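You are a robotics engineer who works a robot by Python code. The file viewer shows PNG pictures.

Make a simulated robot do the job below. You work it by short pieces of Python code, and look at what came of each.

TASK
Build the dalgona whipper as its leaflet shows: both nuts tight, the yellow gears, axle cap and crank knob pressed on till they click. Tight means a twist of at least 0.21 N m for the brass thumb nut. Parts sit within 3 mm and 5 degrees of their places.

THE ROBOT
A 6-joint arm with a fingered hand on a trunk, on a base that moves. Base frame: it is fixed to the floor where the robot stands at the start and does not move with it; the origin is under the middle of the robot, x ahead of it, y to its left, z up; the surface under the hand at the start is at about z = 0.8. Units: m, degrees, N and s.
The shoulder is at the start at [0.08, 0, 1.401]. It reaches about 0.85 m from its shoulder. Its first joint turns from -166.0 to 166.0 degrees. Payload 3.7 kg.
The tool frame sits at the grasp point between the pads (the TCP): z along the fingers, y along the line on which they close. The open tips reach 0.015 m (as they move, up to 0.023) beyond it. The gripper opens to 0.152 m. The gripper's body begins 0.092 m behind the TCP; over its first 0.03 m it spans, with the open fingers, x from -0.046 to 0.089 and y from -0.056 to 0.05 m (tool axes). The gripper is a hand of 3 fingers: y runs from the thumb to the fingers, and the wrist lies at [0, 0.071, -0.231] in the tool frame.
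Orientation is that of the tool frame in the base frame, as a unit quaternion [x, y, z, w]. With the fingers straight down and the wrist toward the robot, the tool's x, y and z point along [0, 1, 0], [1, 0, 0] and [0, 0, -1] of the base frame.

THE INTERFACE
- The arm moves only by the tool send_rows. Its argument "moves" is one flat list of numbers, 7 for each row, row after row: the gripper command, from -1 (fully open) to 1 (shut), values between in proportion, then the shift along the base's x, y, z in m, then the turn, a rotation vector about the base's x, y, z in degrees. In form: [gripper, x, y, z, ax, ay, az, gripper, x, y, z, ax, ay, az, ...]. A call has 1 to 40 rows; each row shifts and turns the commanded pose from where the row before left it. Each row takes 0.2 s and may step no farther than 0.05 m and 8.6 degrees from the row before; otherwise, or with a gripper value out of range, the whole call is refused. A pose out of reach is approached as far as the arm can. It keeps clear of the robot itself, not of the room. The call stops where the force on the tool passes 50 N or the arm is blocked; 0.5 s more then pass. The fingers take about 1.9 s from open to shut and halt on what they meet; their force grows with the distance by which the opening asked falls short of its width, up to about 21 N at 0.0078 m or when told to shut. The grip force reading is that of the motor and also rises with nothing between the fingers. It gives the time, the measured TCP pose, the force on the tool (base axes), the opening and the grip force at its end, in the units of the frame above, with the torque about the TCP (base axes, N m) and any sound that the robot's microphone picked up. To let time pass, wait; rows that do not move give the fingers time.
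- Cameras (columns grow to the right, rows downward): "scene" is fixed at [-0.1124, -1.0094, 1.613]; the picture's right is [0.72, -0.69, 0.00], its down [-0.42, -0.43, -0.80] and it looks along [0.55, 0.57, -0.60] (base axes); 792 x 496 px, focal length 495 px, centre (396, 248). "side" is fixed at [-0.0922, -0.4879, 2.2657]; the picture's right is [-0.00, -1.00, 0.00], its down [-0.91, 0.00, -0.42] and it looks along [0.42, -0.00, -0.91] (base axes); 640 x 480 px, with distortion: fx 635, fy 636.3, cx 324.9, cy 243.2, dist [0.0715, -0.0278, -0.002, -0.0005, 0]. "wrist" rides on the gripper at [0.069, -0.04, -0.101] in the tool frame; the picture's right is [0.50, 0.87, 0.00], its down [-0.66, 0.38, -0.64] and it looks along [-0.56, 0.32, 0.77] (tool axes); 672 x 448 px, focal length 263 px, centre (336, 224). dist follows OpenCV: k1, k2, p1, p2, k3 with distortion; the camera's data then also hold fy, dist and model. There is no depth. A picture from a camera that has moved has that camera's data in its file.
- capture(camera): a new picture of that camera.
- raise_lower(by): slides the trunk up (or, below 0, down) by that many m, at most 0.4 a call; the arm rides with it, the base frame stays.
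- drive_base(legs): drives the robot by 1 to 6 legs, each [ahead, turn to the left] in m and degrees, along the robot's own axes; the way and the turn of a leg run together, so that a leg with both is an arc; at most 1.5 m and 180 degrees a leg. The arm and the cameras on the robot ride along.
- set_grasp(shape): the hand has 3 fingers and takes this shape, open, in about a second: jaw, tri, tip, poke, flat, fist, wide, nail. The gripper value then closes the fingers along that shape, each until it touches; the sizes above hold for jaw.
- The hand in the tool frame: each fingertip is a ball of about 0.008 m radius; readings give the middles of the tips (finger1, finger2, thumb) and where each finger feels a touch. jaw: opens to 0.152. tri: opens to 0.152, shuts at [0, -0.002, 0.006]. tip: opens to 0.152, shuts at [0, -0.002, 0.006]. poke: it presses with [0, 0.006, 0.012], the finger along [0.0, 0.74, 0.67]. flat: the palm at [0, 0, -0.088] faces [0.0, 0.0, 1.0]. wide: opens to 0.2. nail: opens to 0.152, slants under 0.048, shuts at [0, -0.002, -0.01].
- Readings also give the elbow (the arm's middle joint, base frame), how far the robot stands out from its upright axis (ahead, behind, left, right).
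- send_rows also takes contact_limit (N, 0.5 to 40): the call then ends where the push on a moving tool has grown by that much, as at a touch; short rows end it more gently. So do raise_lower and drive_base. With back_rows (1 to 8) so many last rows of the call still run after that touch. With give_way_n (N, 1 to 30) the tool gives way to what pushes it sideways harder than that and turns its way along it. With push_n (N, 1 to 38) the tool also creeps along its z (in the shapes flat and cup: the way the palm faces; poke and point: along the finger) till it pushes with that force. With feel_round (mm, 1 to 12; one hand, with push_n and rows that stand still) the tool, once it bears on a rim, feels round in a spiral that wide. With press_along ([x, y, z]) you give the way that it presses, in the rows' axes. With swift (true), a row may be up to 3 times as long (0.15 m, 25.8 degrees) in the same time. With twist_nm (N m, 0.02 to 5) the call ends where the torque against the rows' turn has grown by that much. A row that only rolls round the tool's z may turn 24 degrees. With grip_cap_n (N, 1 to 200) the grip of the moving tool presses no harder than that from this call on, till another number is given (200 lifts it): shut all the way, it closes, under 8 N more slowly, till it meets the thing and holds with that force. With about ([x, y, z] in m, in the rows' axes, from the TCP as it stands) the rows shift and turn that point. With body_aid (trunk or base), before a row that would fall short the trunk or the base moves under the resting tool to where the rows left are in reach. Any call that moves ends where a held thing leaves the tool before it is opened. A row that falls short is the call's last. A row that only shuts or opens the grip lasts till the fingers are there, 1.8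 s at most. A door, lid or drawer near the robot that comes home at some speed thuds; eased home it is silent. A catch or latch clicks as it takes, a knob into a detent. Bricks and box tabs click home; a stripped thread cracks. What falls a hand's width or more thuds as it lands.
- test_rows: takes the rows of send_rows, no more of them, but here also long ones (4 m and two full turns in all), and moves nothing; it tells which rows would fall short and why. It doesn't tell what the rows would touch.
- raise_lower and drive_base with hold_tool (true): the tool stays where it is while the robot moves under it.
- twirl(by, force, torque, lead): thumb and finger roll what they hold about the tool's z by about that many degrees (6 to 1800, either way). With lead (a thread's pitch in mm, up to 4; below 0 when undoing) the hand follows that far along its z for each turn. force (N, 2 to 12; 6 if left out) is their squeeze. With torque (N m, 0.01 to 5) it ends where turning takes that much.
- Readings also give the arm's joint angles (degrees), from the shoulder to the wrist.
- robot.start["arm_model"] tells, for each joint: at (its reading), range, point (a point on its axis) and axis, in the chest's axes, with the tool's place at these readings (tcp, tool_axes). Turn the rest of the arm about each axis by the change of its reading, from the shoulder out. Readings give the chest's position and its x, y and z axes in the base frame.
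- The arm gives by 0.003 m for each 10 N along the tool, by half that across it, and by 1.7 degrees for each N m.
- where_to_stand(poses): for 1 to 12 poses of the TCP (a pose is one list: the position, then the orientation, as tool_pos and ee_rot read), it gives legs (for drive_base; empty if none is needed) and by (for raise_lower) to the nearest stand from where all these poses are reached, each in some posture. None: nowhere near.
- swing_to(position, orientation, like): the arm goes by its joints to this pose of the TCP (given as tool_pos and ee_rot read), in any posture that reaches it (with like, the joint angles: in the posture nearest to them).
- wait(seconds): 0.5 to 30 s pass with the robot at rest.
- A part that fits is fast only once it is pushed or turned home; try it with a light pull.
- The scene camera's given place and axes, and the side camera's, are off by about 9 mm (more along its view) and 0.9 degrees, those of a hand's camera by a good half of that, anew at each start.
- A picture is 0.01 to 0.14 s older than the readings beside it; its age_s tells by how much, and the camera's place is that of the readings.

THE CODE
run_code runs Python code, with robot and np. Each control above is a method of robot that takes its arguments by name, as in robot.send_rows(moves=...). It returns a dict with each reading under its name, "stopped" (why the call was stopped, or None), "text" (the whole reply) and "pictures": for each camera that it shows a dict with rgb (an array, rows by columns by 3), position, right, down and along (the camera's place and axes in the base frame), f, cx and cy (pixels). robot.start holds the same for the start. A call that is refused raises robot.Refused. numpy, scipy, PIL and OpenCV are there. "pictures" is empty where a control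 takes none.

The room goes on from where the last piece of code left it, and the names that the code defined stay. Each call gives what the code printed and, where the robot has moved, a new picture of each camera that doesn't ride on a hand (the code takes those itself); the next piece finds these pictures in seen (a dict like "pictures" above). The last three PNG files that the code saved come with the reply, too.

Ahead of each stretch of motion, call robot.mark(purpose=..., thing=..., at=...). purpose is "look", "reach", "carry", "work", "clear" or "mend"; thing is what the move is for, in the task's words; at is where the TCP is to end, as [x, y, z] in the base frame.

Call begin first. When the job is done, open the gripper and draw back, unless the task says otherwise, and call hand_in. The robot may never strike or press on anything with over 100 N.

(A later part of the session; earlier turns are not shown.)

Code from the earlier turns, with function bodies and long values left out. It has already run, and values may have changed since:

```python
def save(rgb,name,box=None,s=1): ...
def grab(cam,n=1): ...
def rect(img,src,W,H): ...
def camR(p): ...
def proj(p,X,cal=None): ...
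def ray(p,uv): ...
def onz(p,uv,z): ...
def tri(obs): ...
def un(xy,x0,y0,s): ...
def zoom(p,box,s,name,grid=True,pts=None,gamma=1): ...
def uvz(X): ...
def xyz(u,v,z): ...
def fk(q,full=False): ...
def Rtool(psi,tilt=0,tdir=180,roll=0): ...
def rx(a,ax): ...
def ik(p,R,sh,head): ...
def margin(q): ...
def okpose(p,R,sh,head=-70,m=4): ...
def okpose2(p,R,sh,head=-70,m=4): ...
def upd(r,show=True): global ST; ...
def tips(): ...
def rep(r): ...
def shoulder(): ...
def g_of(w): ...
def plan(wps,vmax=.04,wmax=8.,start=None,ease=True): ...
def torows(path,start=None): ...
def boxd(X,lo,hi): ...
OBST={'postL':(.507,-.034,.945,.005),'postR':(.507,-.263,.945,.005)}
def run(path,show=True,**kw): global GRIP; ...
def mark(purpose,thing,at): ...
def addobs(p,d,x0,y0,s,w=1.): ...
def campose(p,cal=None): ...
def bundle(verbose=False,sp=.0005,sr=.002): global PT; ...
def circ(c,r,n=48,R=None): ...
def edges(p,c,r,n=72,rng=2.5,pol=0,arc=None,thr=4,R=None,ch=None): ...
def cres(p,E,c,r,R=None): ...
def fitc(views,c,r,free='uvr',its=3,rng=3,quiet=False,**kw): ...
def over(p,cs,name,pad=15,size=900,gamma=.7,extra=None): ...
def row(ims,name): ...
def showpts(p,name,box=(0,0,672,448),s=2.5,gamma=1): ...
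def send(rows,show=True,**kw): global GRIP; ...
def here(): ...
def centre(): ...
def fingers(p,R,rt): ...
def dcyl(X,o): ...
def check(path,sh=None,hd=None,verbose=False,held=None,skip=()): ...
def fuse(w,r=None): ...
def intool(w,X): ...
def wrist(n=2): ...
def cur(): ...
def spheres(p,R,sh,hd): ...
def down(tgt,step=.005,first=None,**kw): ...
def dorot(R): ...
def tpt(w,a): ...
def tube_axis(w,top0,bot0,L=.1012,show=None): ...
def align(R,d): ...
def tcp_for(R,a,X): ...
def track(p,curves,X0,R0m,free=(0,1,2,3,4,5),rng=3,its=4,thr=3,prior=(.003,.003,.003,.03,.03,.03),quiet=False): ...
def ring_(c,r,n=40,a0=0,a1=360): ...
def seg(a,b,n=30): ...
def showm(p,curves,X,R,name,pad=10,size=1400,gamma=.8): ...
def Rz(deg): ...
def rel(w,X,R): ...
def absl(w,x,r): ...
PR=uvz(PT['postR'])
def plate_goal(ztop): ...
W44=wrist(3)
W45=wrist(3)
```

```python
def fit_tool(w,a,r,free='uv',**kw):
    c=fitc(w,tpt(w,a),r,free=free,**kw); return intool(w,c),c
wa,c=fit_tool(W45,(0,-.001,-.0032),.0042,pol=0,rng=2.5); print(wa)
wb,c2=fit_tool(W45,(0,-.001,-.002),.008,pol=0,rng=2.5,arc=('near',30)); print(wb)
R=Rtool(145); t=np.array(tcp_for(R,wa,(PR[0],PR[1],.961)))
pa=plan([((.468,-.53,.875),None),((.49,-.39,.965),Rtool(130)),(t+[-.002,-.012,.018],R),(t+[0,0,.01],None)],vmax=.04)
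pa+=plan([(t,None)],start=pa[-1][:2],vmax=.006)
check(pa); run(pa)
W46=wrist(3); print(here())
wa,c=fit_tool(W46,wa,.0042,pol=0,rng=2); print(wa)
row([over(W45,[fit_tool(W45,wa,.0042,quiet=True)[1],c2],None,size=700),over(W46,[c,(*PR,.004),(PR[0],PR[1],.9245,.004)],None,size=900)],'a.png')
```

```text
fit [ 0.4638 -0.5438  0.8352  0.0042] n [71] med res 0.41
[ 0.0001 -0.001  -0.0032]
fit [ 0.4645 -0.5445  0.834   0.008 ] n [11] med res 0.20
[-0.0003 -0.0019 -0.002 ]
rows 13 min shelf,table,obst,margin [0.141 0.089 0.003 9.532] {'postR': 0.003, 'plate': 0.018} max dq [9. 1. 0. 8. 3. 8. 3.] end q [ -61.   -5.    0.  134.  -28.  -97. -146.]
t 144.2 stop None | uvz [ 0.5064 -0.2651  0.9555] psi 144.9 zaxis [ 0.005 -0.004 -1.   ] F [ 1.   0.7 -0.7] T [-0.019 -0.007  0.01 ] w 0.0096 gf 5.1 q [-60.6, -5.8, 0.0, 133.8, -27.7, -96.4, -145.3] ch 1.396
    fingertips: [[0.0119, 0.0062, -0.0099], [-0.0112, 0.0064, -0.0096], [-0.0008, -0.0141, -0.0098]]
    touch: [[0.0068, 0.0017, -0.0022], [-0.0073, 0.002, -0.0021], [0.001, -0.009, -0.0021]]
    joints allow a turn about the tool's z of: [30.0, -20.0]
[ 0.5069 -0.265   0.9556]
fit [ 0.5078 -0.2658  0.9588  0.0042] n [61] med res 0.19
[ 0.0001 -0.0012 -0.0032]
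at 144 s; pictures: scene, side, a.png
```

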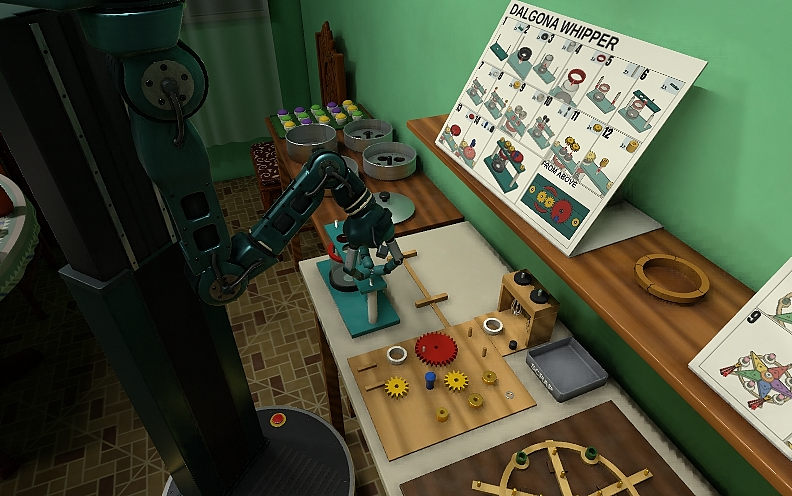

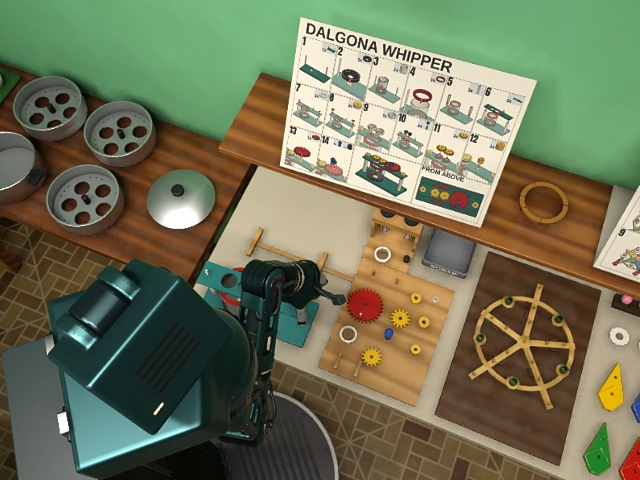

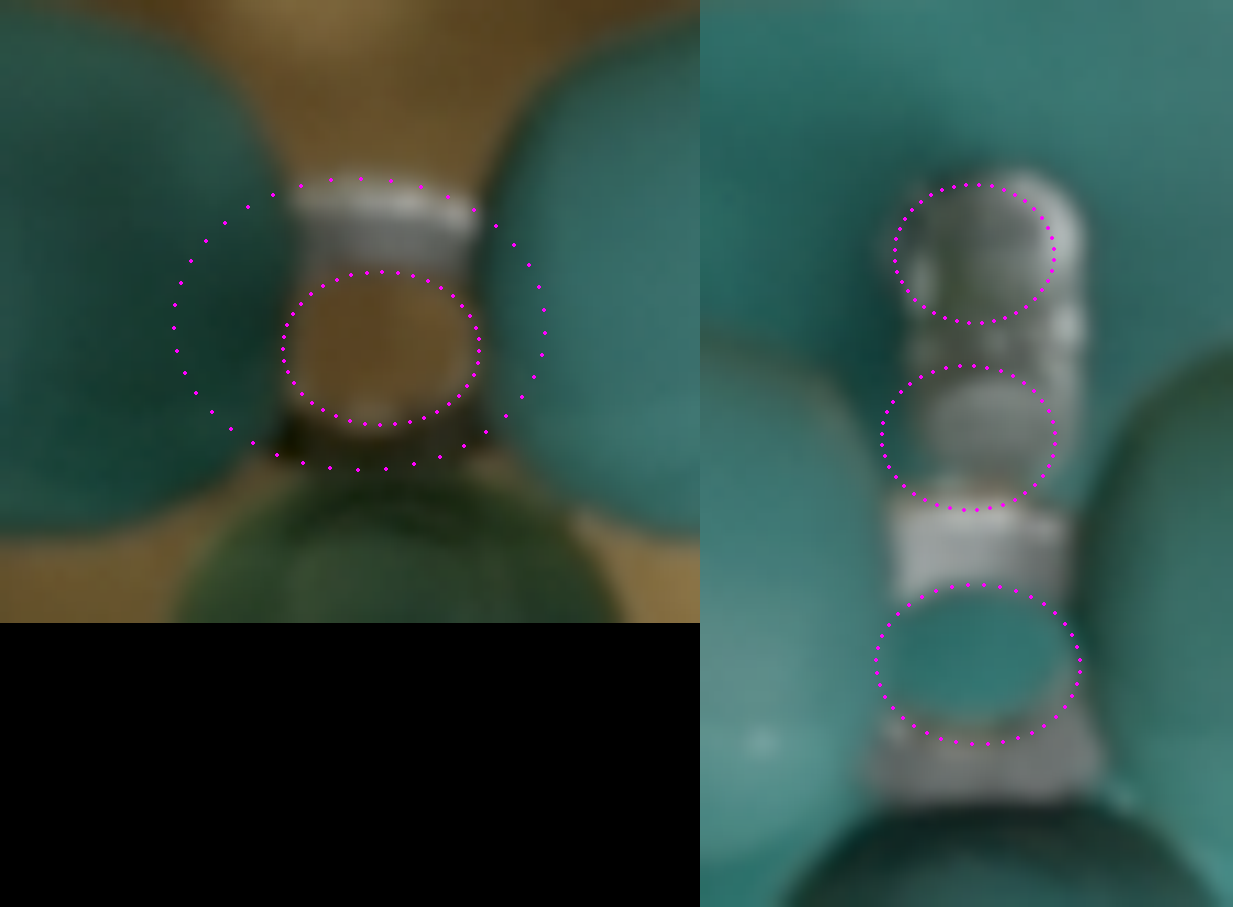

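```python
r=send([(None,(-.0003,.0009,-.004)),(None,(0,0,-.004)),(None,(0,0,-.0025))],show=False)
W47=wrist(3); print(here())
wa,c=fit_tool(W47,wa,.0042,pol=0,rng=2); print(wa)
over(W47,[c,(*PR,.004),(PR[0],PR[1],.9245,.004)],'a.png',size=900)
```

```text
[ 0.506  -0.2646  0.9465]
fit [ 0.5068 -0.2654  0.9497  0.0042] n [69] med res 0.26
[ 0.0002 -0.0012 -0.0032]
at 145 s; pictures: scene, side, a.png
```

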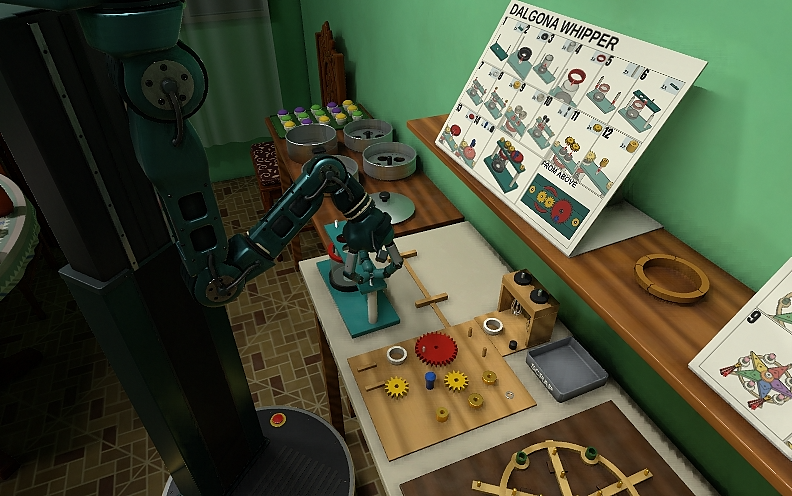

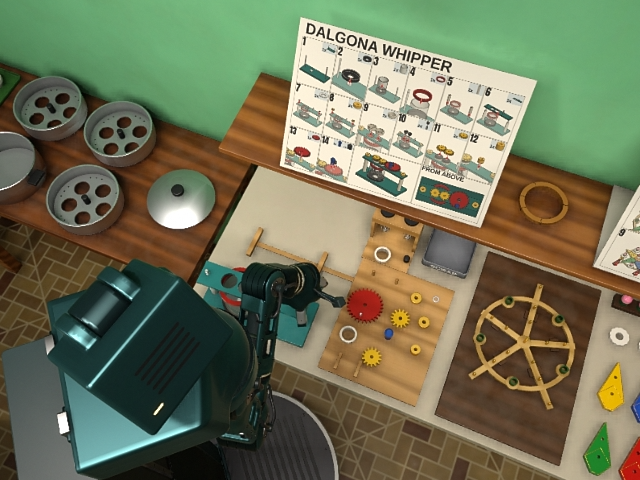

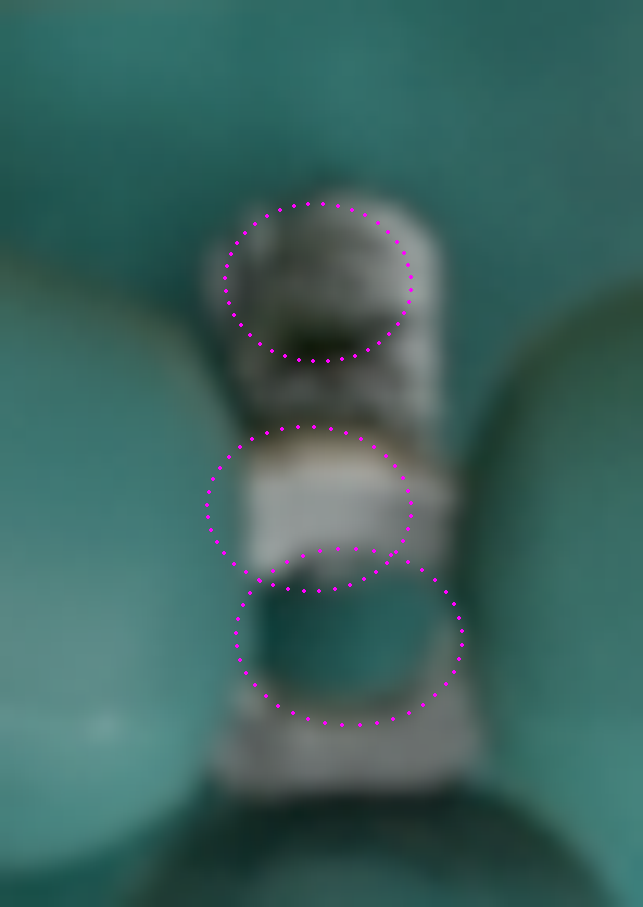

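```python
r=send([(None,(.0007,.0004,-.002))]+[(None,(0,0,-.002))]*12,contact_limit=1.8)
W48=wrist(3); print(here())
over(W48,[(*tpt(W48,wa),.008),(*PR,.004),(PR[0],PR[1],.9245,.004)],'a.png',size=900,pad=25)
```

```text
t 146.9 stop stopped in row 6: the force on the tool changed by as much as was asked; the commanded pose now lies on the row's line, as far along as the tool got | uvz [ 0.5085 -0.2642  0.9399] psi 144.9 zaxis [ 0.007 -0.002 -1.   ] F [-0.3  0.6 -0.5] T [-0.016  0.015  0.   ] w 0.0094 gf 5.2 q [-60.7, -7.3, 0.0, 130.9, -27.6, -92.6, -143.2] ch 1.396
    fingertips: [[0.0093, 0.0056, -0.0104], [-0.0102, 0.0057, -0.0101], [-0.0008, -0.0141, -0.0098]]
    touch: [[0.0062, 0.0009, -0.0031], [-0.0064, 0.0009, -0.0043], [0.0004, -0.0094, -0.0021]]
    joints allow a turn about the tool's z of: [40.0, -20.0]
    stopped in row 6: the force on the tool changed by as much as was asked; the commanded pose now lies on the row's line, as far along as the tool got
[ 0.5085 -0.2651  0.9391]
at 147 s; pictures: scene, side, a.png
```

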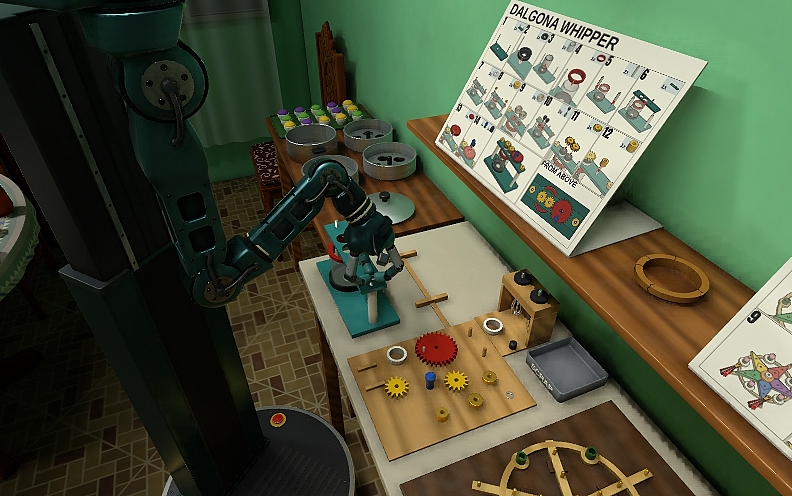

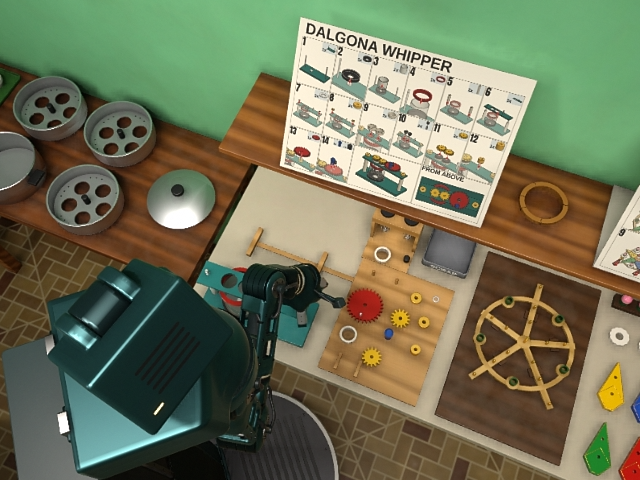

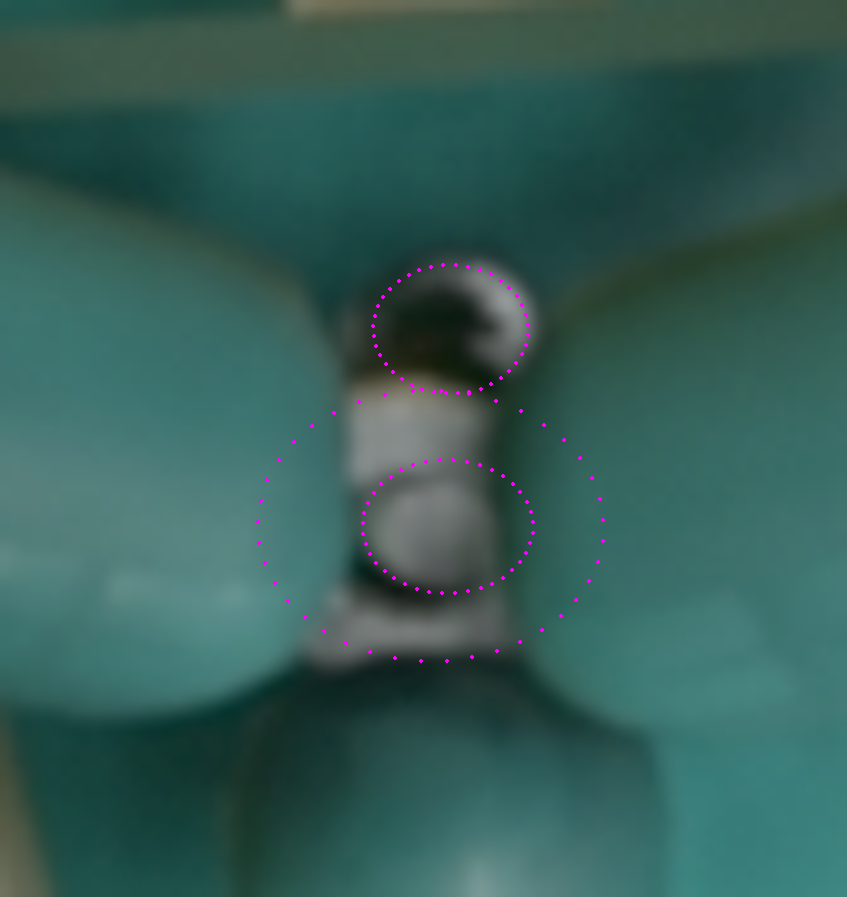

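```python
print(here()); print(tips()); print(OBST)
w=wrist(3)
from PIL import Image
Image.fromarray(np.clip(w['rgb'],0,255).astype(np.uint8)).resize((1344,896),Image.LANCZOS).save('w.png')
```

```text
[ 0.5085 -0.2651  0.9391]
[[ 0.3726 -0.427   0.9494]
 [ 0.3886 -0.4159  0.9492]
 [ 0.392  -0.4375  0.949 ]]
{'postL': (0.51, -0.0355, 0.942, 0.004), 'postR': (0.5095, -0.2656, 0.942, 0.004), 'rack': ((0.78, -0.462, 0.8), (0.841, -0.342, 0.912)), 'knob': (0.548, -0.4645, 0.846, 0.011), 'wall': ((0.912, -2, 0), (1.2, 1, 2)), 'seat': (0.5088, -0.1098, 0.832, 0.05), 'disc1': (0.81, -0.3726, 0.918, 0.02), 'disc2': (0.8093, -0.4305, 0.918, 0.02), 'stub1': (0.81, -0.3726, 0.933, 0.004), 'stub2': (0.8093, -0.4305, 0.933, 0.004), 'cup': (0.509, -0.109, 0.911, 0.0465), 'tubeL': (0.5091, -0.035, 0.915, 0.01), 'peg1': (0.686, -0.382, 0.831, 0.004), 'peg2': (0.6835, -0.4415, 0.831, 0.004), 'tubeR': (0.5086, -0.265, 0.915, 0.01), 'plate': ((0.481, -0.28, 0.915), (0.537, -0.02, 0.925)), 'axle': (0.5088, -0.1932, 0.9625, 0.004)}
at 147 s; pictures: w.png
```

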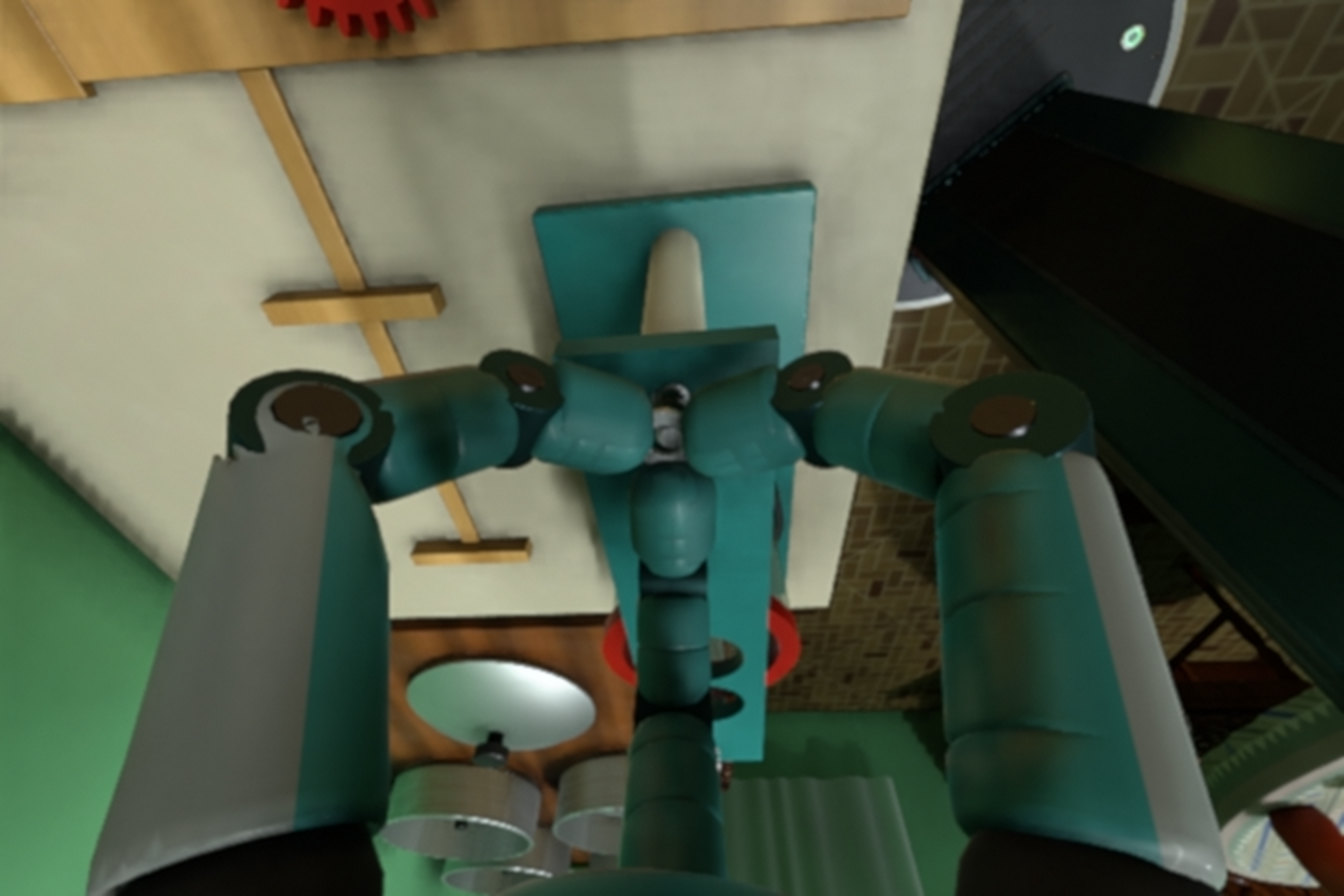

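```python
zoom(w,(310,180,362,240),18,'z.png',grid=False)
T=[uvz(t) for t in tips()] if False else None
print(cur())
print(np.round([uvz(t) for t in tips()],4))
print(np.round(centre(),4))
import inspect
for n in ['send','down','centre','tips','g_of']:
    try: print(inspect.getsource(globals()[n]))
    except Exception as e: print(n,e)
```

```text
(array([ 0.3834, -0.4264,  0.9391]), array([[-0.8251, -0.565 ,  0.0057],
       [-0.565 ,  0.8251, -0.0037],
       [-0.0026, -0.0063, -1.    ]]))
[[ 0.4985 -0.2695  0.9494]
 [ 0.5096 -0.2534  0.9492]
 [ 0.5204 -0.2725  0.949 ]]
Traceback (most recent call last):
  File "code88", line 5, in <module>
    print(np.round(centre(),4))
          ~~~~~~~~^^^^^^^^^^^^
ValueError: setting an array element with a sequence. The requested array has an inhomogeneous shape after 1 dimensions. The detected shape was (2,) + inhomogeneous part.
at 147 s; pictures: z.png
```

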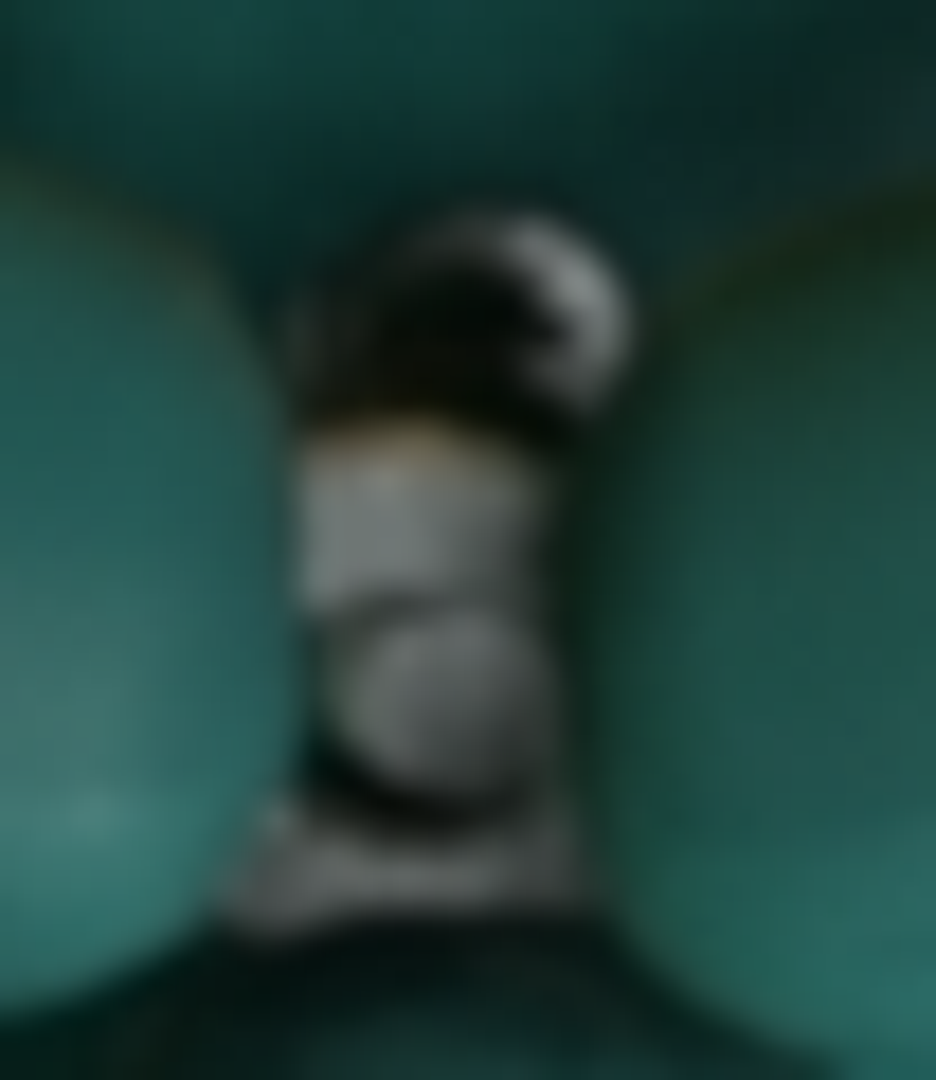

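```python
mark('carry','washer on right post',(0.508,-0.265,0.925))
r=send([(None,(-0.0005,0,0)),(None,(0,0,-0.001)),(None,(0,0,-0.001)),(None,(0,0,-0.002)),(None,(0,0,-0.002))],contact_limit=2.5)
w=wrist(2); zoom(w,(300,170,372,250),12,'z.png',grid=False)
print(centre())
```

```text
t 148.4 stop stopped in row 5: the force on the tool changed by as much as was asked; the commanded pose now lies on the row's line, as far along as the tool got | uvz [ 0.5076 -0.2637  0.9365] psi 144.9 zaxis [ 0.007 -0.002 -1.   ] F [ 0.8  0.3 -0.3] T [ 0.004 -0.009  0.02 ] w 0.0091 gf 4.9 q [-60.9, -7.6, 0.0, 130.7, -27.7, -92.2, -142.8] ch 1.396
    fingertips: [[0.0093, 0.0056, -0.0104], [-0.0102, 0.0057, -0.0101], [-0.0008, -0.0141, -0.0098]]
    touch: [[0.0063, 0.0016, -0.0042], [-0.0071, 0.0013, -0.0038], [-0.0007, -0.0091, -0.0019]]
    joints allow a turn about the tool's z of: [40.0, -20.0]
    stopped in row 5: the force on the tool changed by as much as was asked; the commanded pose now lies on the row's line, as far along as the tool got
(array([-0.0005, -0.0018, -0.0101]), np.float64(0.012283241734427587))
at 148 s; pictures: scene, side, z.png
```

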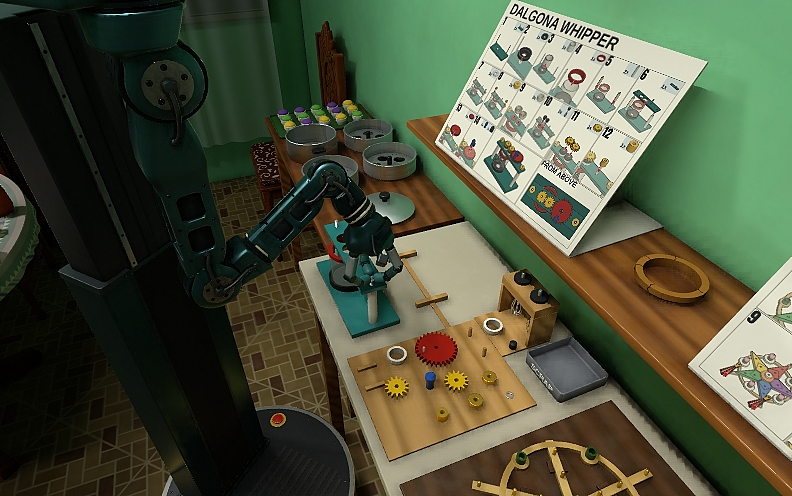

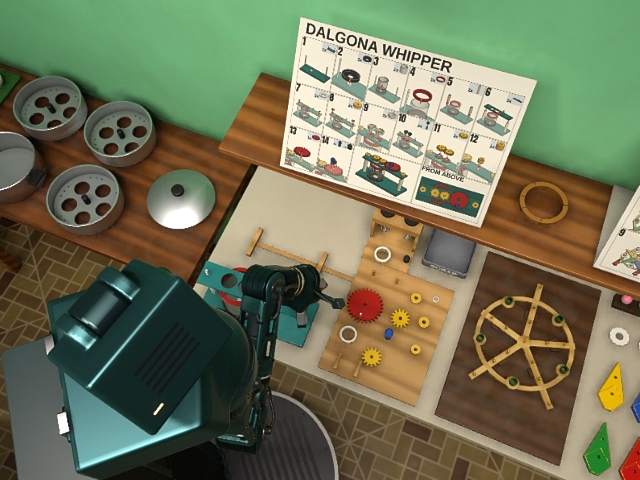

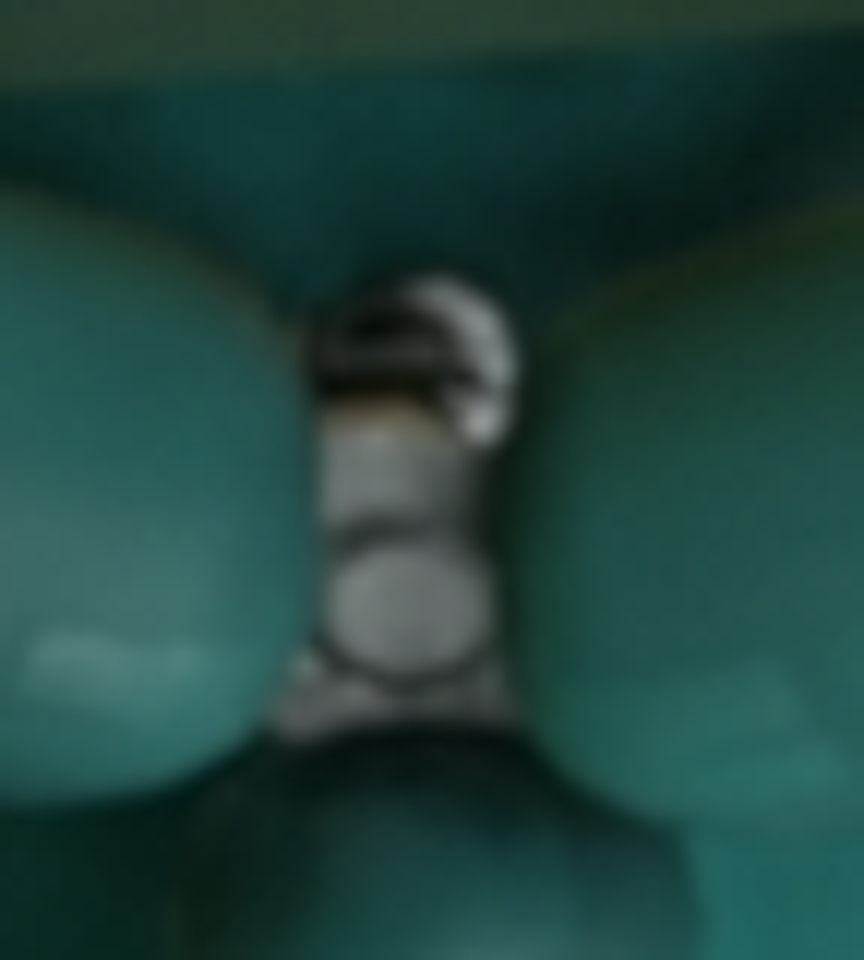

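```python
r=send([(None,(0,0,-0.002))]*4,contact_limit=4)
w=wrist(2); zoom(w,(300,170,372,250),12,'z.png',grid=False)
print(centre())
```

```text
t 149.7 stop None | uvz [ 0.5064 -0.2643  0.9301] psi 144.9 zaxis [ 0.007 -0.002 -1.   ] F [-2.4  1.5  1.1] T [-0.011 -0.057  0.02 ] w 0.0089 gf 5.5 q [-60.8, -8.0, 0.0, 129.4, -27.7, -90.6, -142.0] ch 1.396
    fingertips: [[0.0093, 0.0056, -0.0104], [-0.0102, 0.0057, -0.0101], [-0.0008, -0.0141, -0.0098]]
    touch: [[0.0061, 0.0018, -0.0044], [-0.0066, 0.0011, -0.0032], [-0.0009, -0.0085, -0.0018]]
    joints allow a turn about the tool's z of: [40.0, -20.0]
(array([-0.0005, -0.0018, -0.0101]), np.float64(0.012283241734427587))
at 150 s; pictures: scene, side, z.png
```

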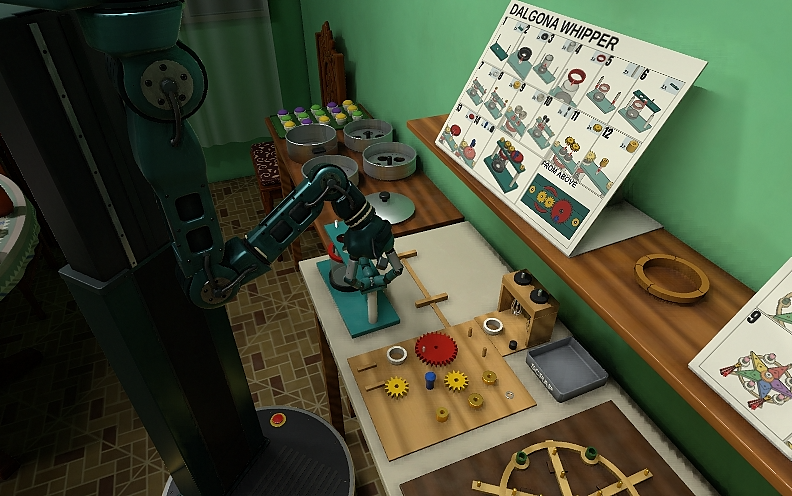

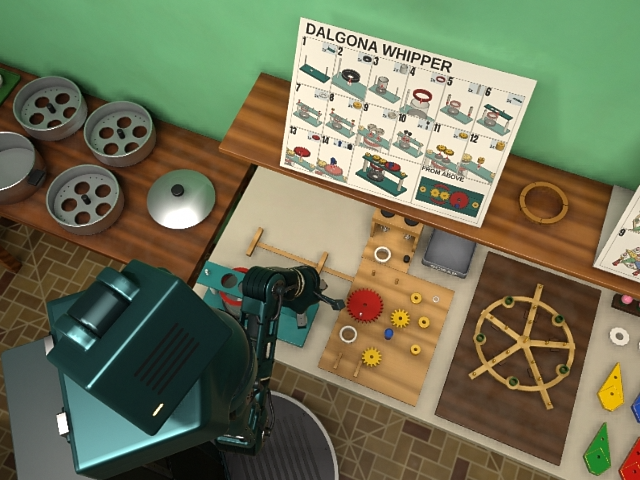

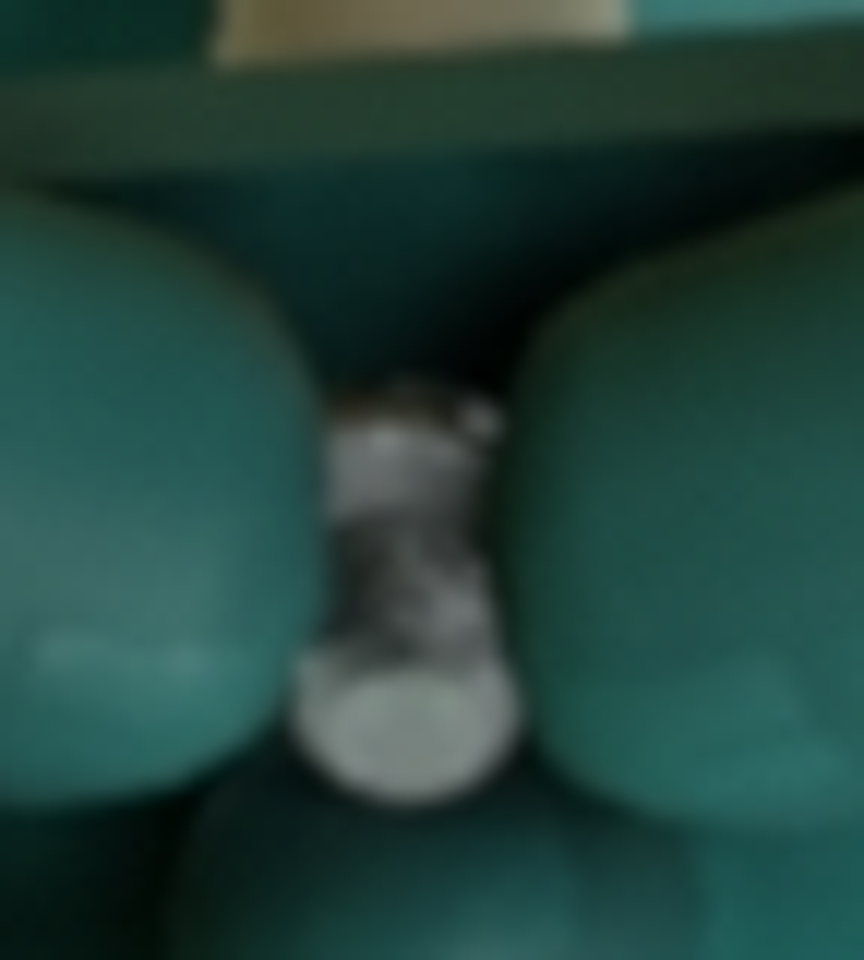

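```python
r=send([(None,(-0.0005,0.0003,-0.002)),(None,(0,0,-0.002)),(None,(0,0,-0.002)),(None,(0,0,-0.0015))],contact_limit=3)
w=wrist(2); zoom(w,(300,170,372,250),12,'z.png',grid=False)
print(centre())
```

```text
t 151.0 stop None | uvz [ 0.5063 -0.2635  0.9226] psi 144.9 zaxis [ 0.007 -0.002 -1.   ] F [ 0.2 -0.2  0.8] T [ 0.001 -0.032 -0.04 ] w 0.0094 gf 5.0 q [-61.1, -8.6, 0.0, 128.2, -27.8, -89.1, -141.0] ch 1.396
    fingertips: [[0.0093, 0.0056, -0.0104], [-0.0102, 0.0057, -0.0101], [-0.0008, -0.0141, -0.0098]]
    touch: [[0.0059, 0.0013, -0.0043], [-0.0071, 0.001, -0.0039], [-0.0007, -0.0087, -0.0014]]
    joints allow a turn about the tool's z of: [40.0, -30.0]
(array([-0.0005, -0.0018, -0.0101]), np.float64(0.012283241734427587))
at 151 s; pictures: scene, side, z.png
```

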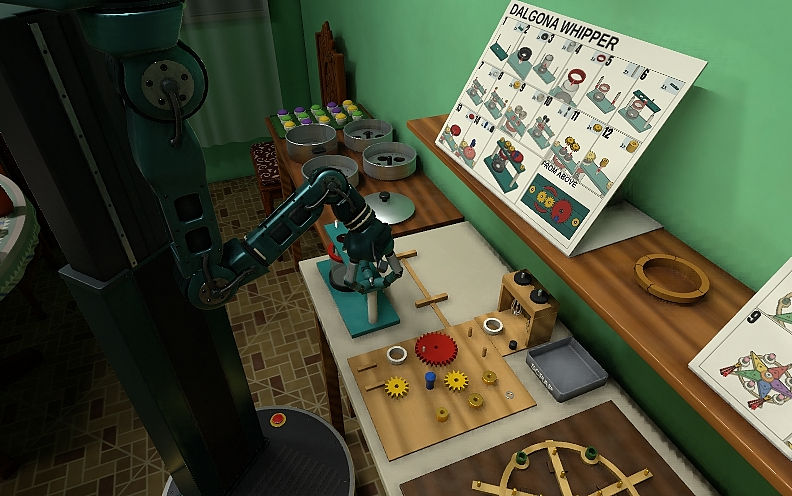

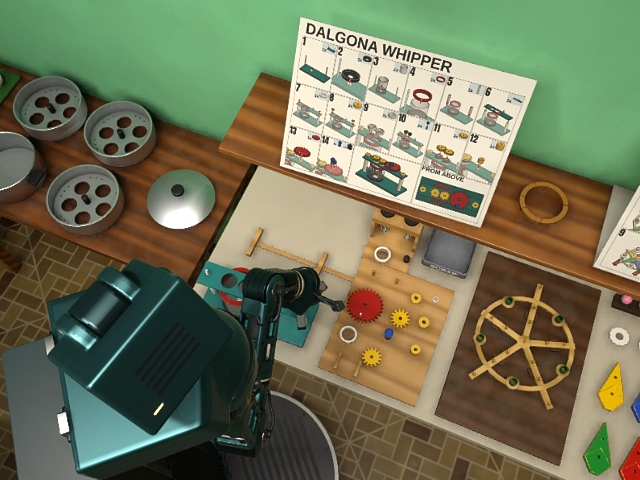

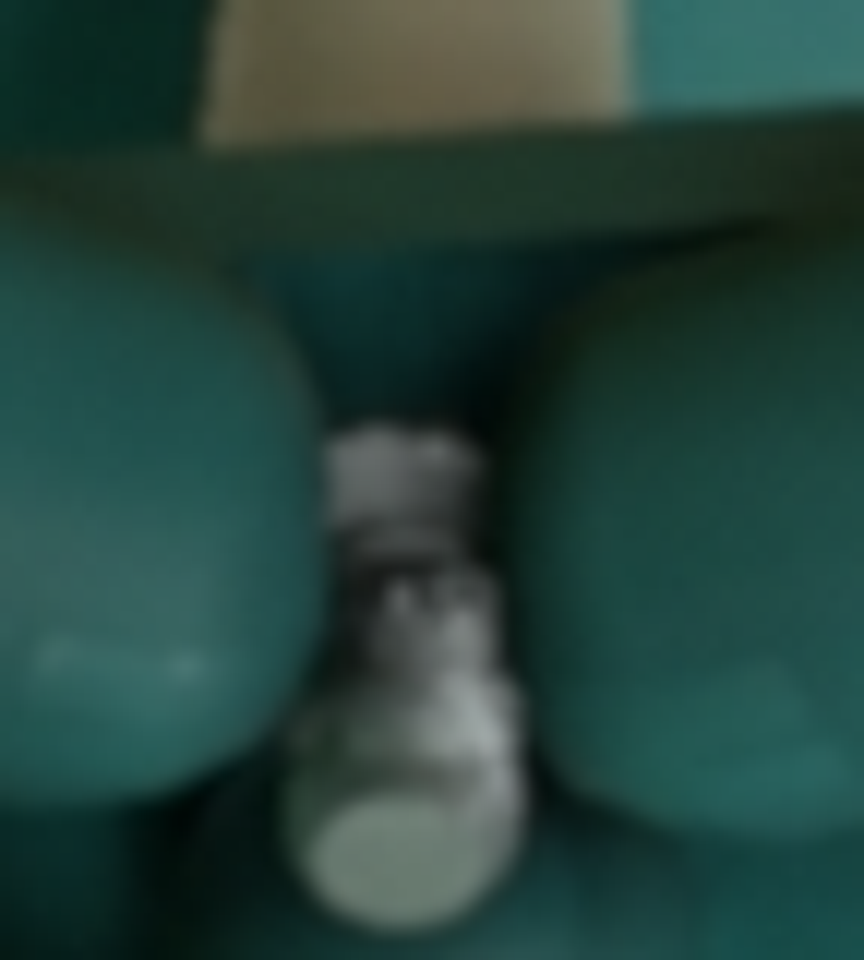

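```python
p0=here()
g=g_of(0.027)
mark('clear','washer on right post',(p0[0],p0[1],0.955))
send([(g,(0,0,0))],show=False)
R1=Rtool(130)
path=plan([((p0[0]+0.0005,p0[1]-0.0005,0.950),None,g)],vmax=0.02)
path2=plan([((0.53,-0.31,0.96),None,g),((0.66,-0.52,0.885),R1,g),((0.676,-0.544,0.85),R1,g),((0.676,-0.544,0.828),R1,g)],start=(path[-1][0],path[-1][1]) if False else None) if False else None
print(type(path),len(path),path[0])
run(path)
w=wrist(2); zoom(w,(280,130,392,250),8,'z.png',grid=False)
```

```text
<class 'list'> 2 (array([ 0.382 , -0.4252,  0.936 ]), array([[-0.8261, -0.5635,  0.0082],
       [-0.5635,  0.8261,  0.0004],
       [-0.0071, -0.0043, -1.    ]]), 0.6447368421052632)
t 153.2 stop None | uvz [ 0.5062 -0.2621  0.9505] psi 144.8 zaxis [ 0.007  0.001 -1.   ] F [ 0.2 -0.2 -0.7] T [0.025 0.02  0.01 ] w 0.0271 gf 0.1 q [-61.4, -6.4, 0.0, 132.9, -28.1, -95.2, -143.9] ch 1.396
    fingertips: [[0.019, 0.0106, -0.0104], [-0.019, 0.0104, -0.0102], [0.0001, -0.0205, -0.01]]
    joints allow a turn about the tool's z of: [30.0, -20.0]
at 153 s; pictures: scene, side, z.png
```

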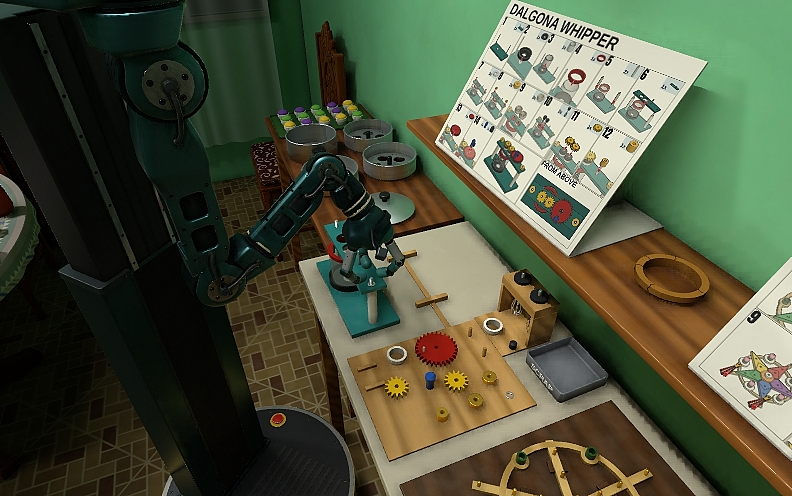

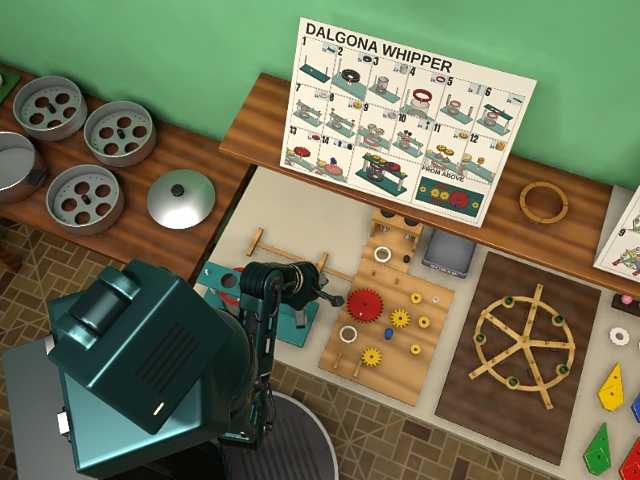

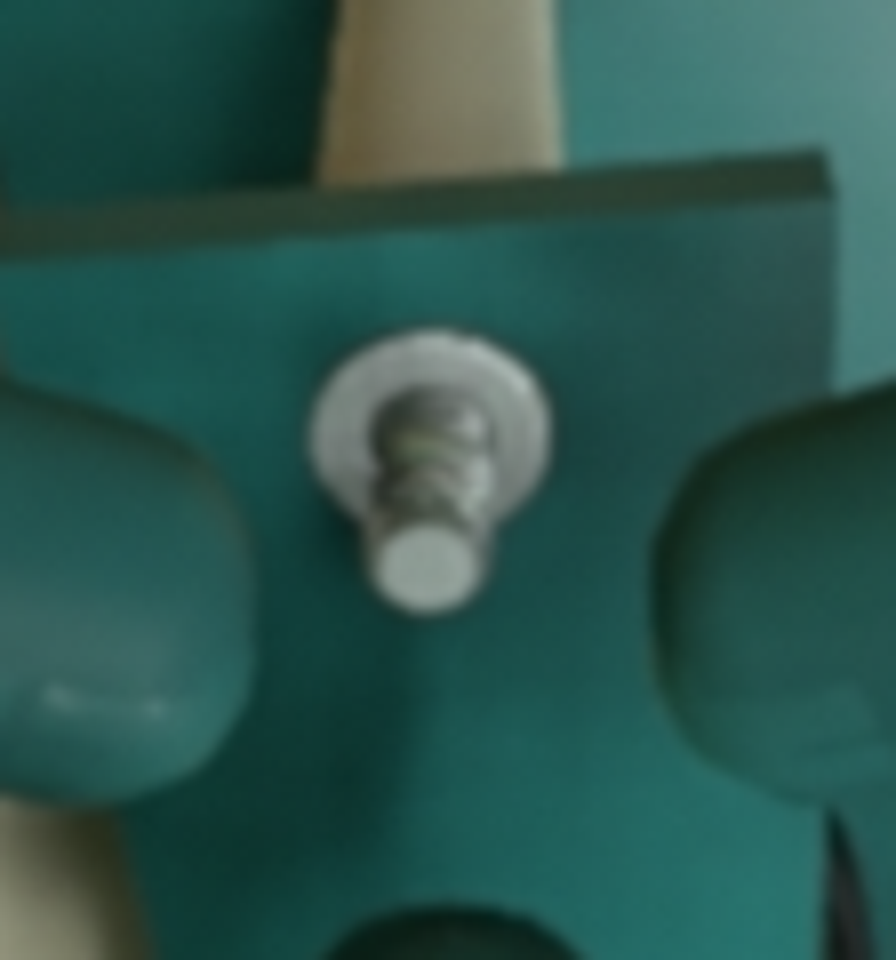

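```python
wPR=w
print(fitc([w],(0.508,-0.2645,0.9262),0.008,free='uvr'))
print(uvz(onz(w,(280+428/8,130+568/8),0.941)) if False else onz(w,(280+428/8-0.5,130+568/8-0.5),0.941))
R1=Rtool(130)
path=plan([((0.53,-0.31,0.955),None,g),((0.655,-0.515,0.88),R1,g),((0.676,-0.544,0.85),R1,g),((0.676,-0.544,0.828),R1,g)])
print(check(path))
```

```text
fit [ 0.5083 -0.2647  0.9262  0.0081] n [70] med res 0.11
[ 0.5083 -0.2647  0.9262  0.0081]
[ 0.3835 -0.4257  0.941 ]
rows 11 min shelf,table,obst,margin [ 0.044  0.066 -0.001 13.412] {'postR': -0.001, 'plate': 0.013} max dq [ 8.  5.  0. 14.  5.  9.  6.] end q [ -21.   31.    0.   52.  -19.  -47. -151.]
None
at 153 s; pictures: none, as the robot has not moved
```

```python
PR=np.array([0.5083,-0.2646])
mark('reach','second washer',(0.676,-0.544,0.8135))
run(path)
w=wrist(3)
c=fitc([w],(0.677,-0.545,0.8095),0.008,free='uv'); print(c)
c2=fitc([w],(c[0],c[1],0.8095),0.0042,free='uvr'); print(c2)
zoom(w,(280,130,392,250),8,'z.png',grid=False)
print(centre())
```

```text
t 155.9 stop None | uvz [ 0.6761 -0.5436  0.8278] psi 129.7 zaxis [-0.003 -0.002 -1.   ] F [0.2 0.2 1.1] T [-0.026  0.012 -0.01 ] w 0.027 gf 0.0 q [-21.4, 32.1, 0.0, 50.8, -19.2, -46.8, -149.7] ch 1.396
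    fingertips: [[0.019, 0.0106, -0.0104], [-0.019, 0.0104, -0.0102], [0.0001, -0.0205, -0.01]]
    joints allow a turn about the tool's z of: [40.0, -10.0]
fit [ 0.6764 -0.5455  0.8095  0.008 ] n [72] med res 0.37
[ 0.6764 -0.5455  0.8095  0.008 ]
fit [ 0.6764 -0.5453  0.8095  0.0042] n [72] med res 0.20
[ 0.6764 -0.5453  0.8095  0.0042]
(array([ 0.0001,  0.0008, -0.0102]), np.float64(0.021322801400467734))
at 156 s; pictures: scene, side, z.png
```

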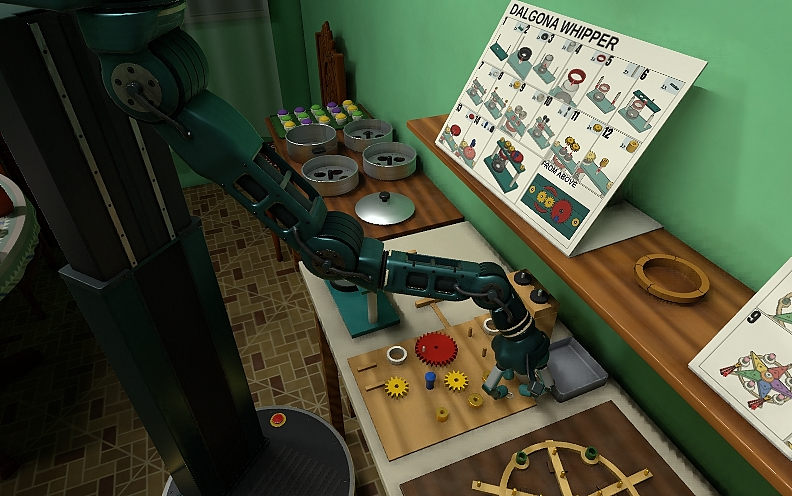

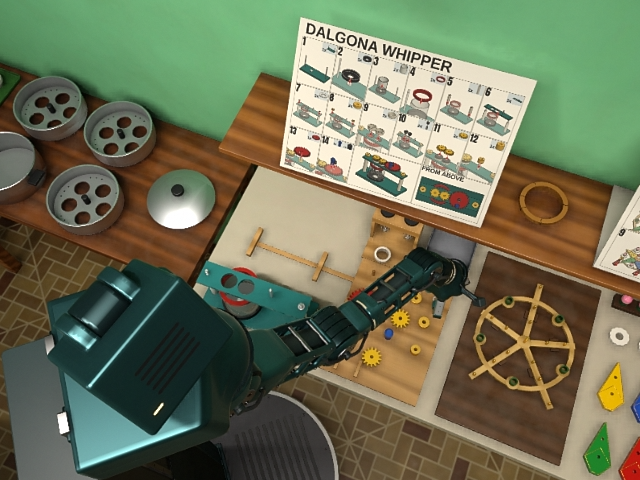

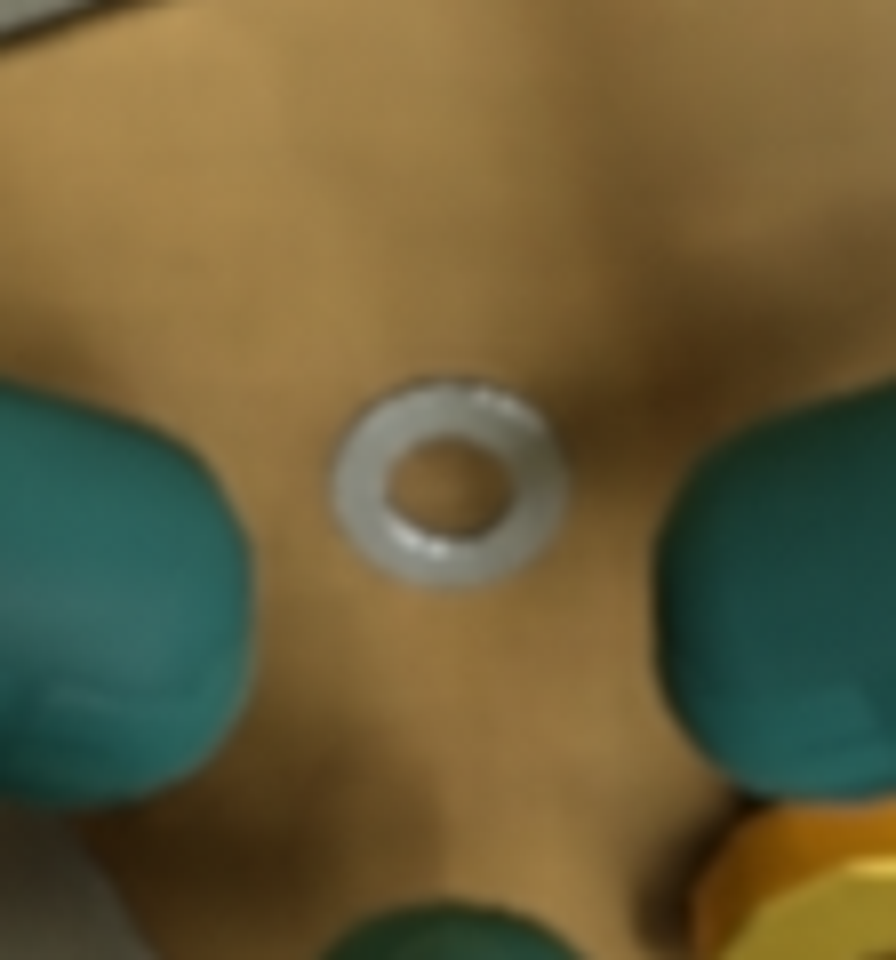

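```python
Image.fromarray(np.clip(w['rgb'],0,255).astype(np.uint8)).resize((1344,896),Image.LANCZOS).save('w.png')
camp=np.array([0.069,-0.04,-0.101]); cr=np.array([0.5,0.866,0]); cd=np.array([-0.66,0.38,-0.64]); ca=np.array([-0.56,0.32,0.77])
def ray_tool(px): 
    d=cr*(px[0]-336)/263+cd*(px[1]-224)/263+ca; return d/np.linalg.norm(d)
def on_finger(px,fd,off):
    # finger plane along direction fd (tool xy), offset toward camera
    n=np.array([-fd[1],fd[0],0]); 
    if n@camp<0: n=-n
    d=ray_tool(px); t=(off-n@camp)/(n@d); X=camp+t*d
    return X@np.array([fd[0],fd[1],0]),X[2]
globals().update(ray_tool=ray_tool,on_finger=on_finger)
print(w.keys())
```

```text
dict_keys(['position', 'right', 'down', 'along', 'f', 'cx', 'cy', 'age_s', 'rgb', 'name', 'raw', 'tool'])
at 156 s; pictures: w.png
```

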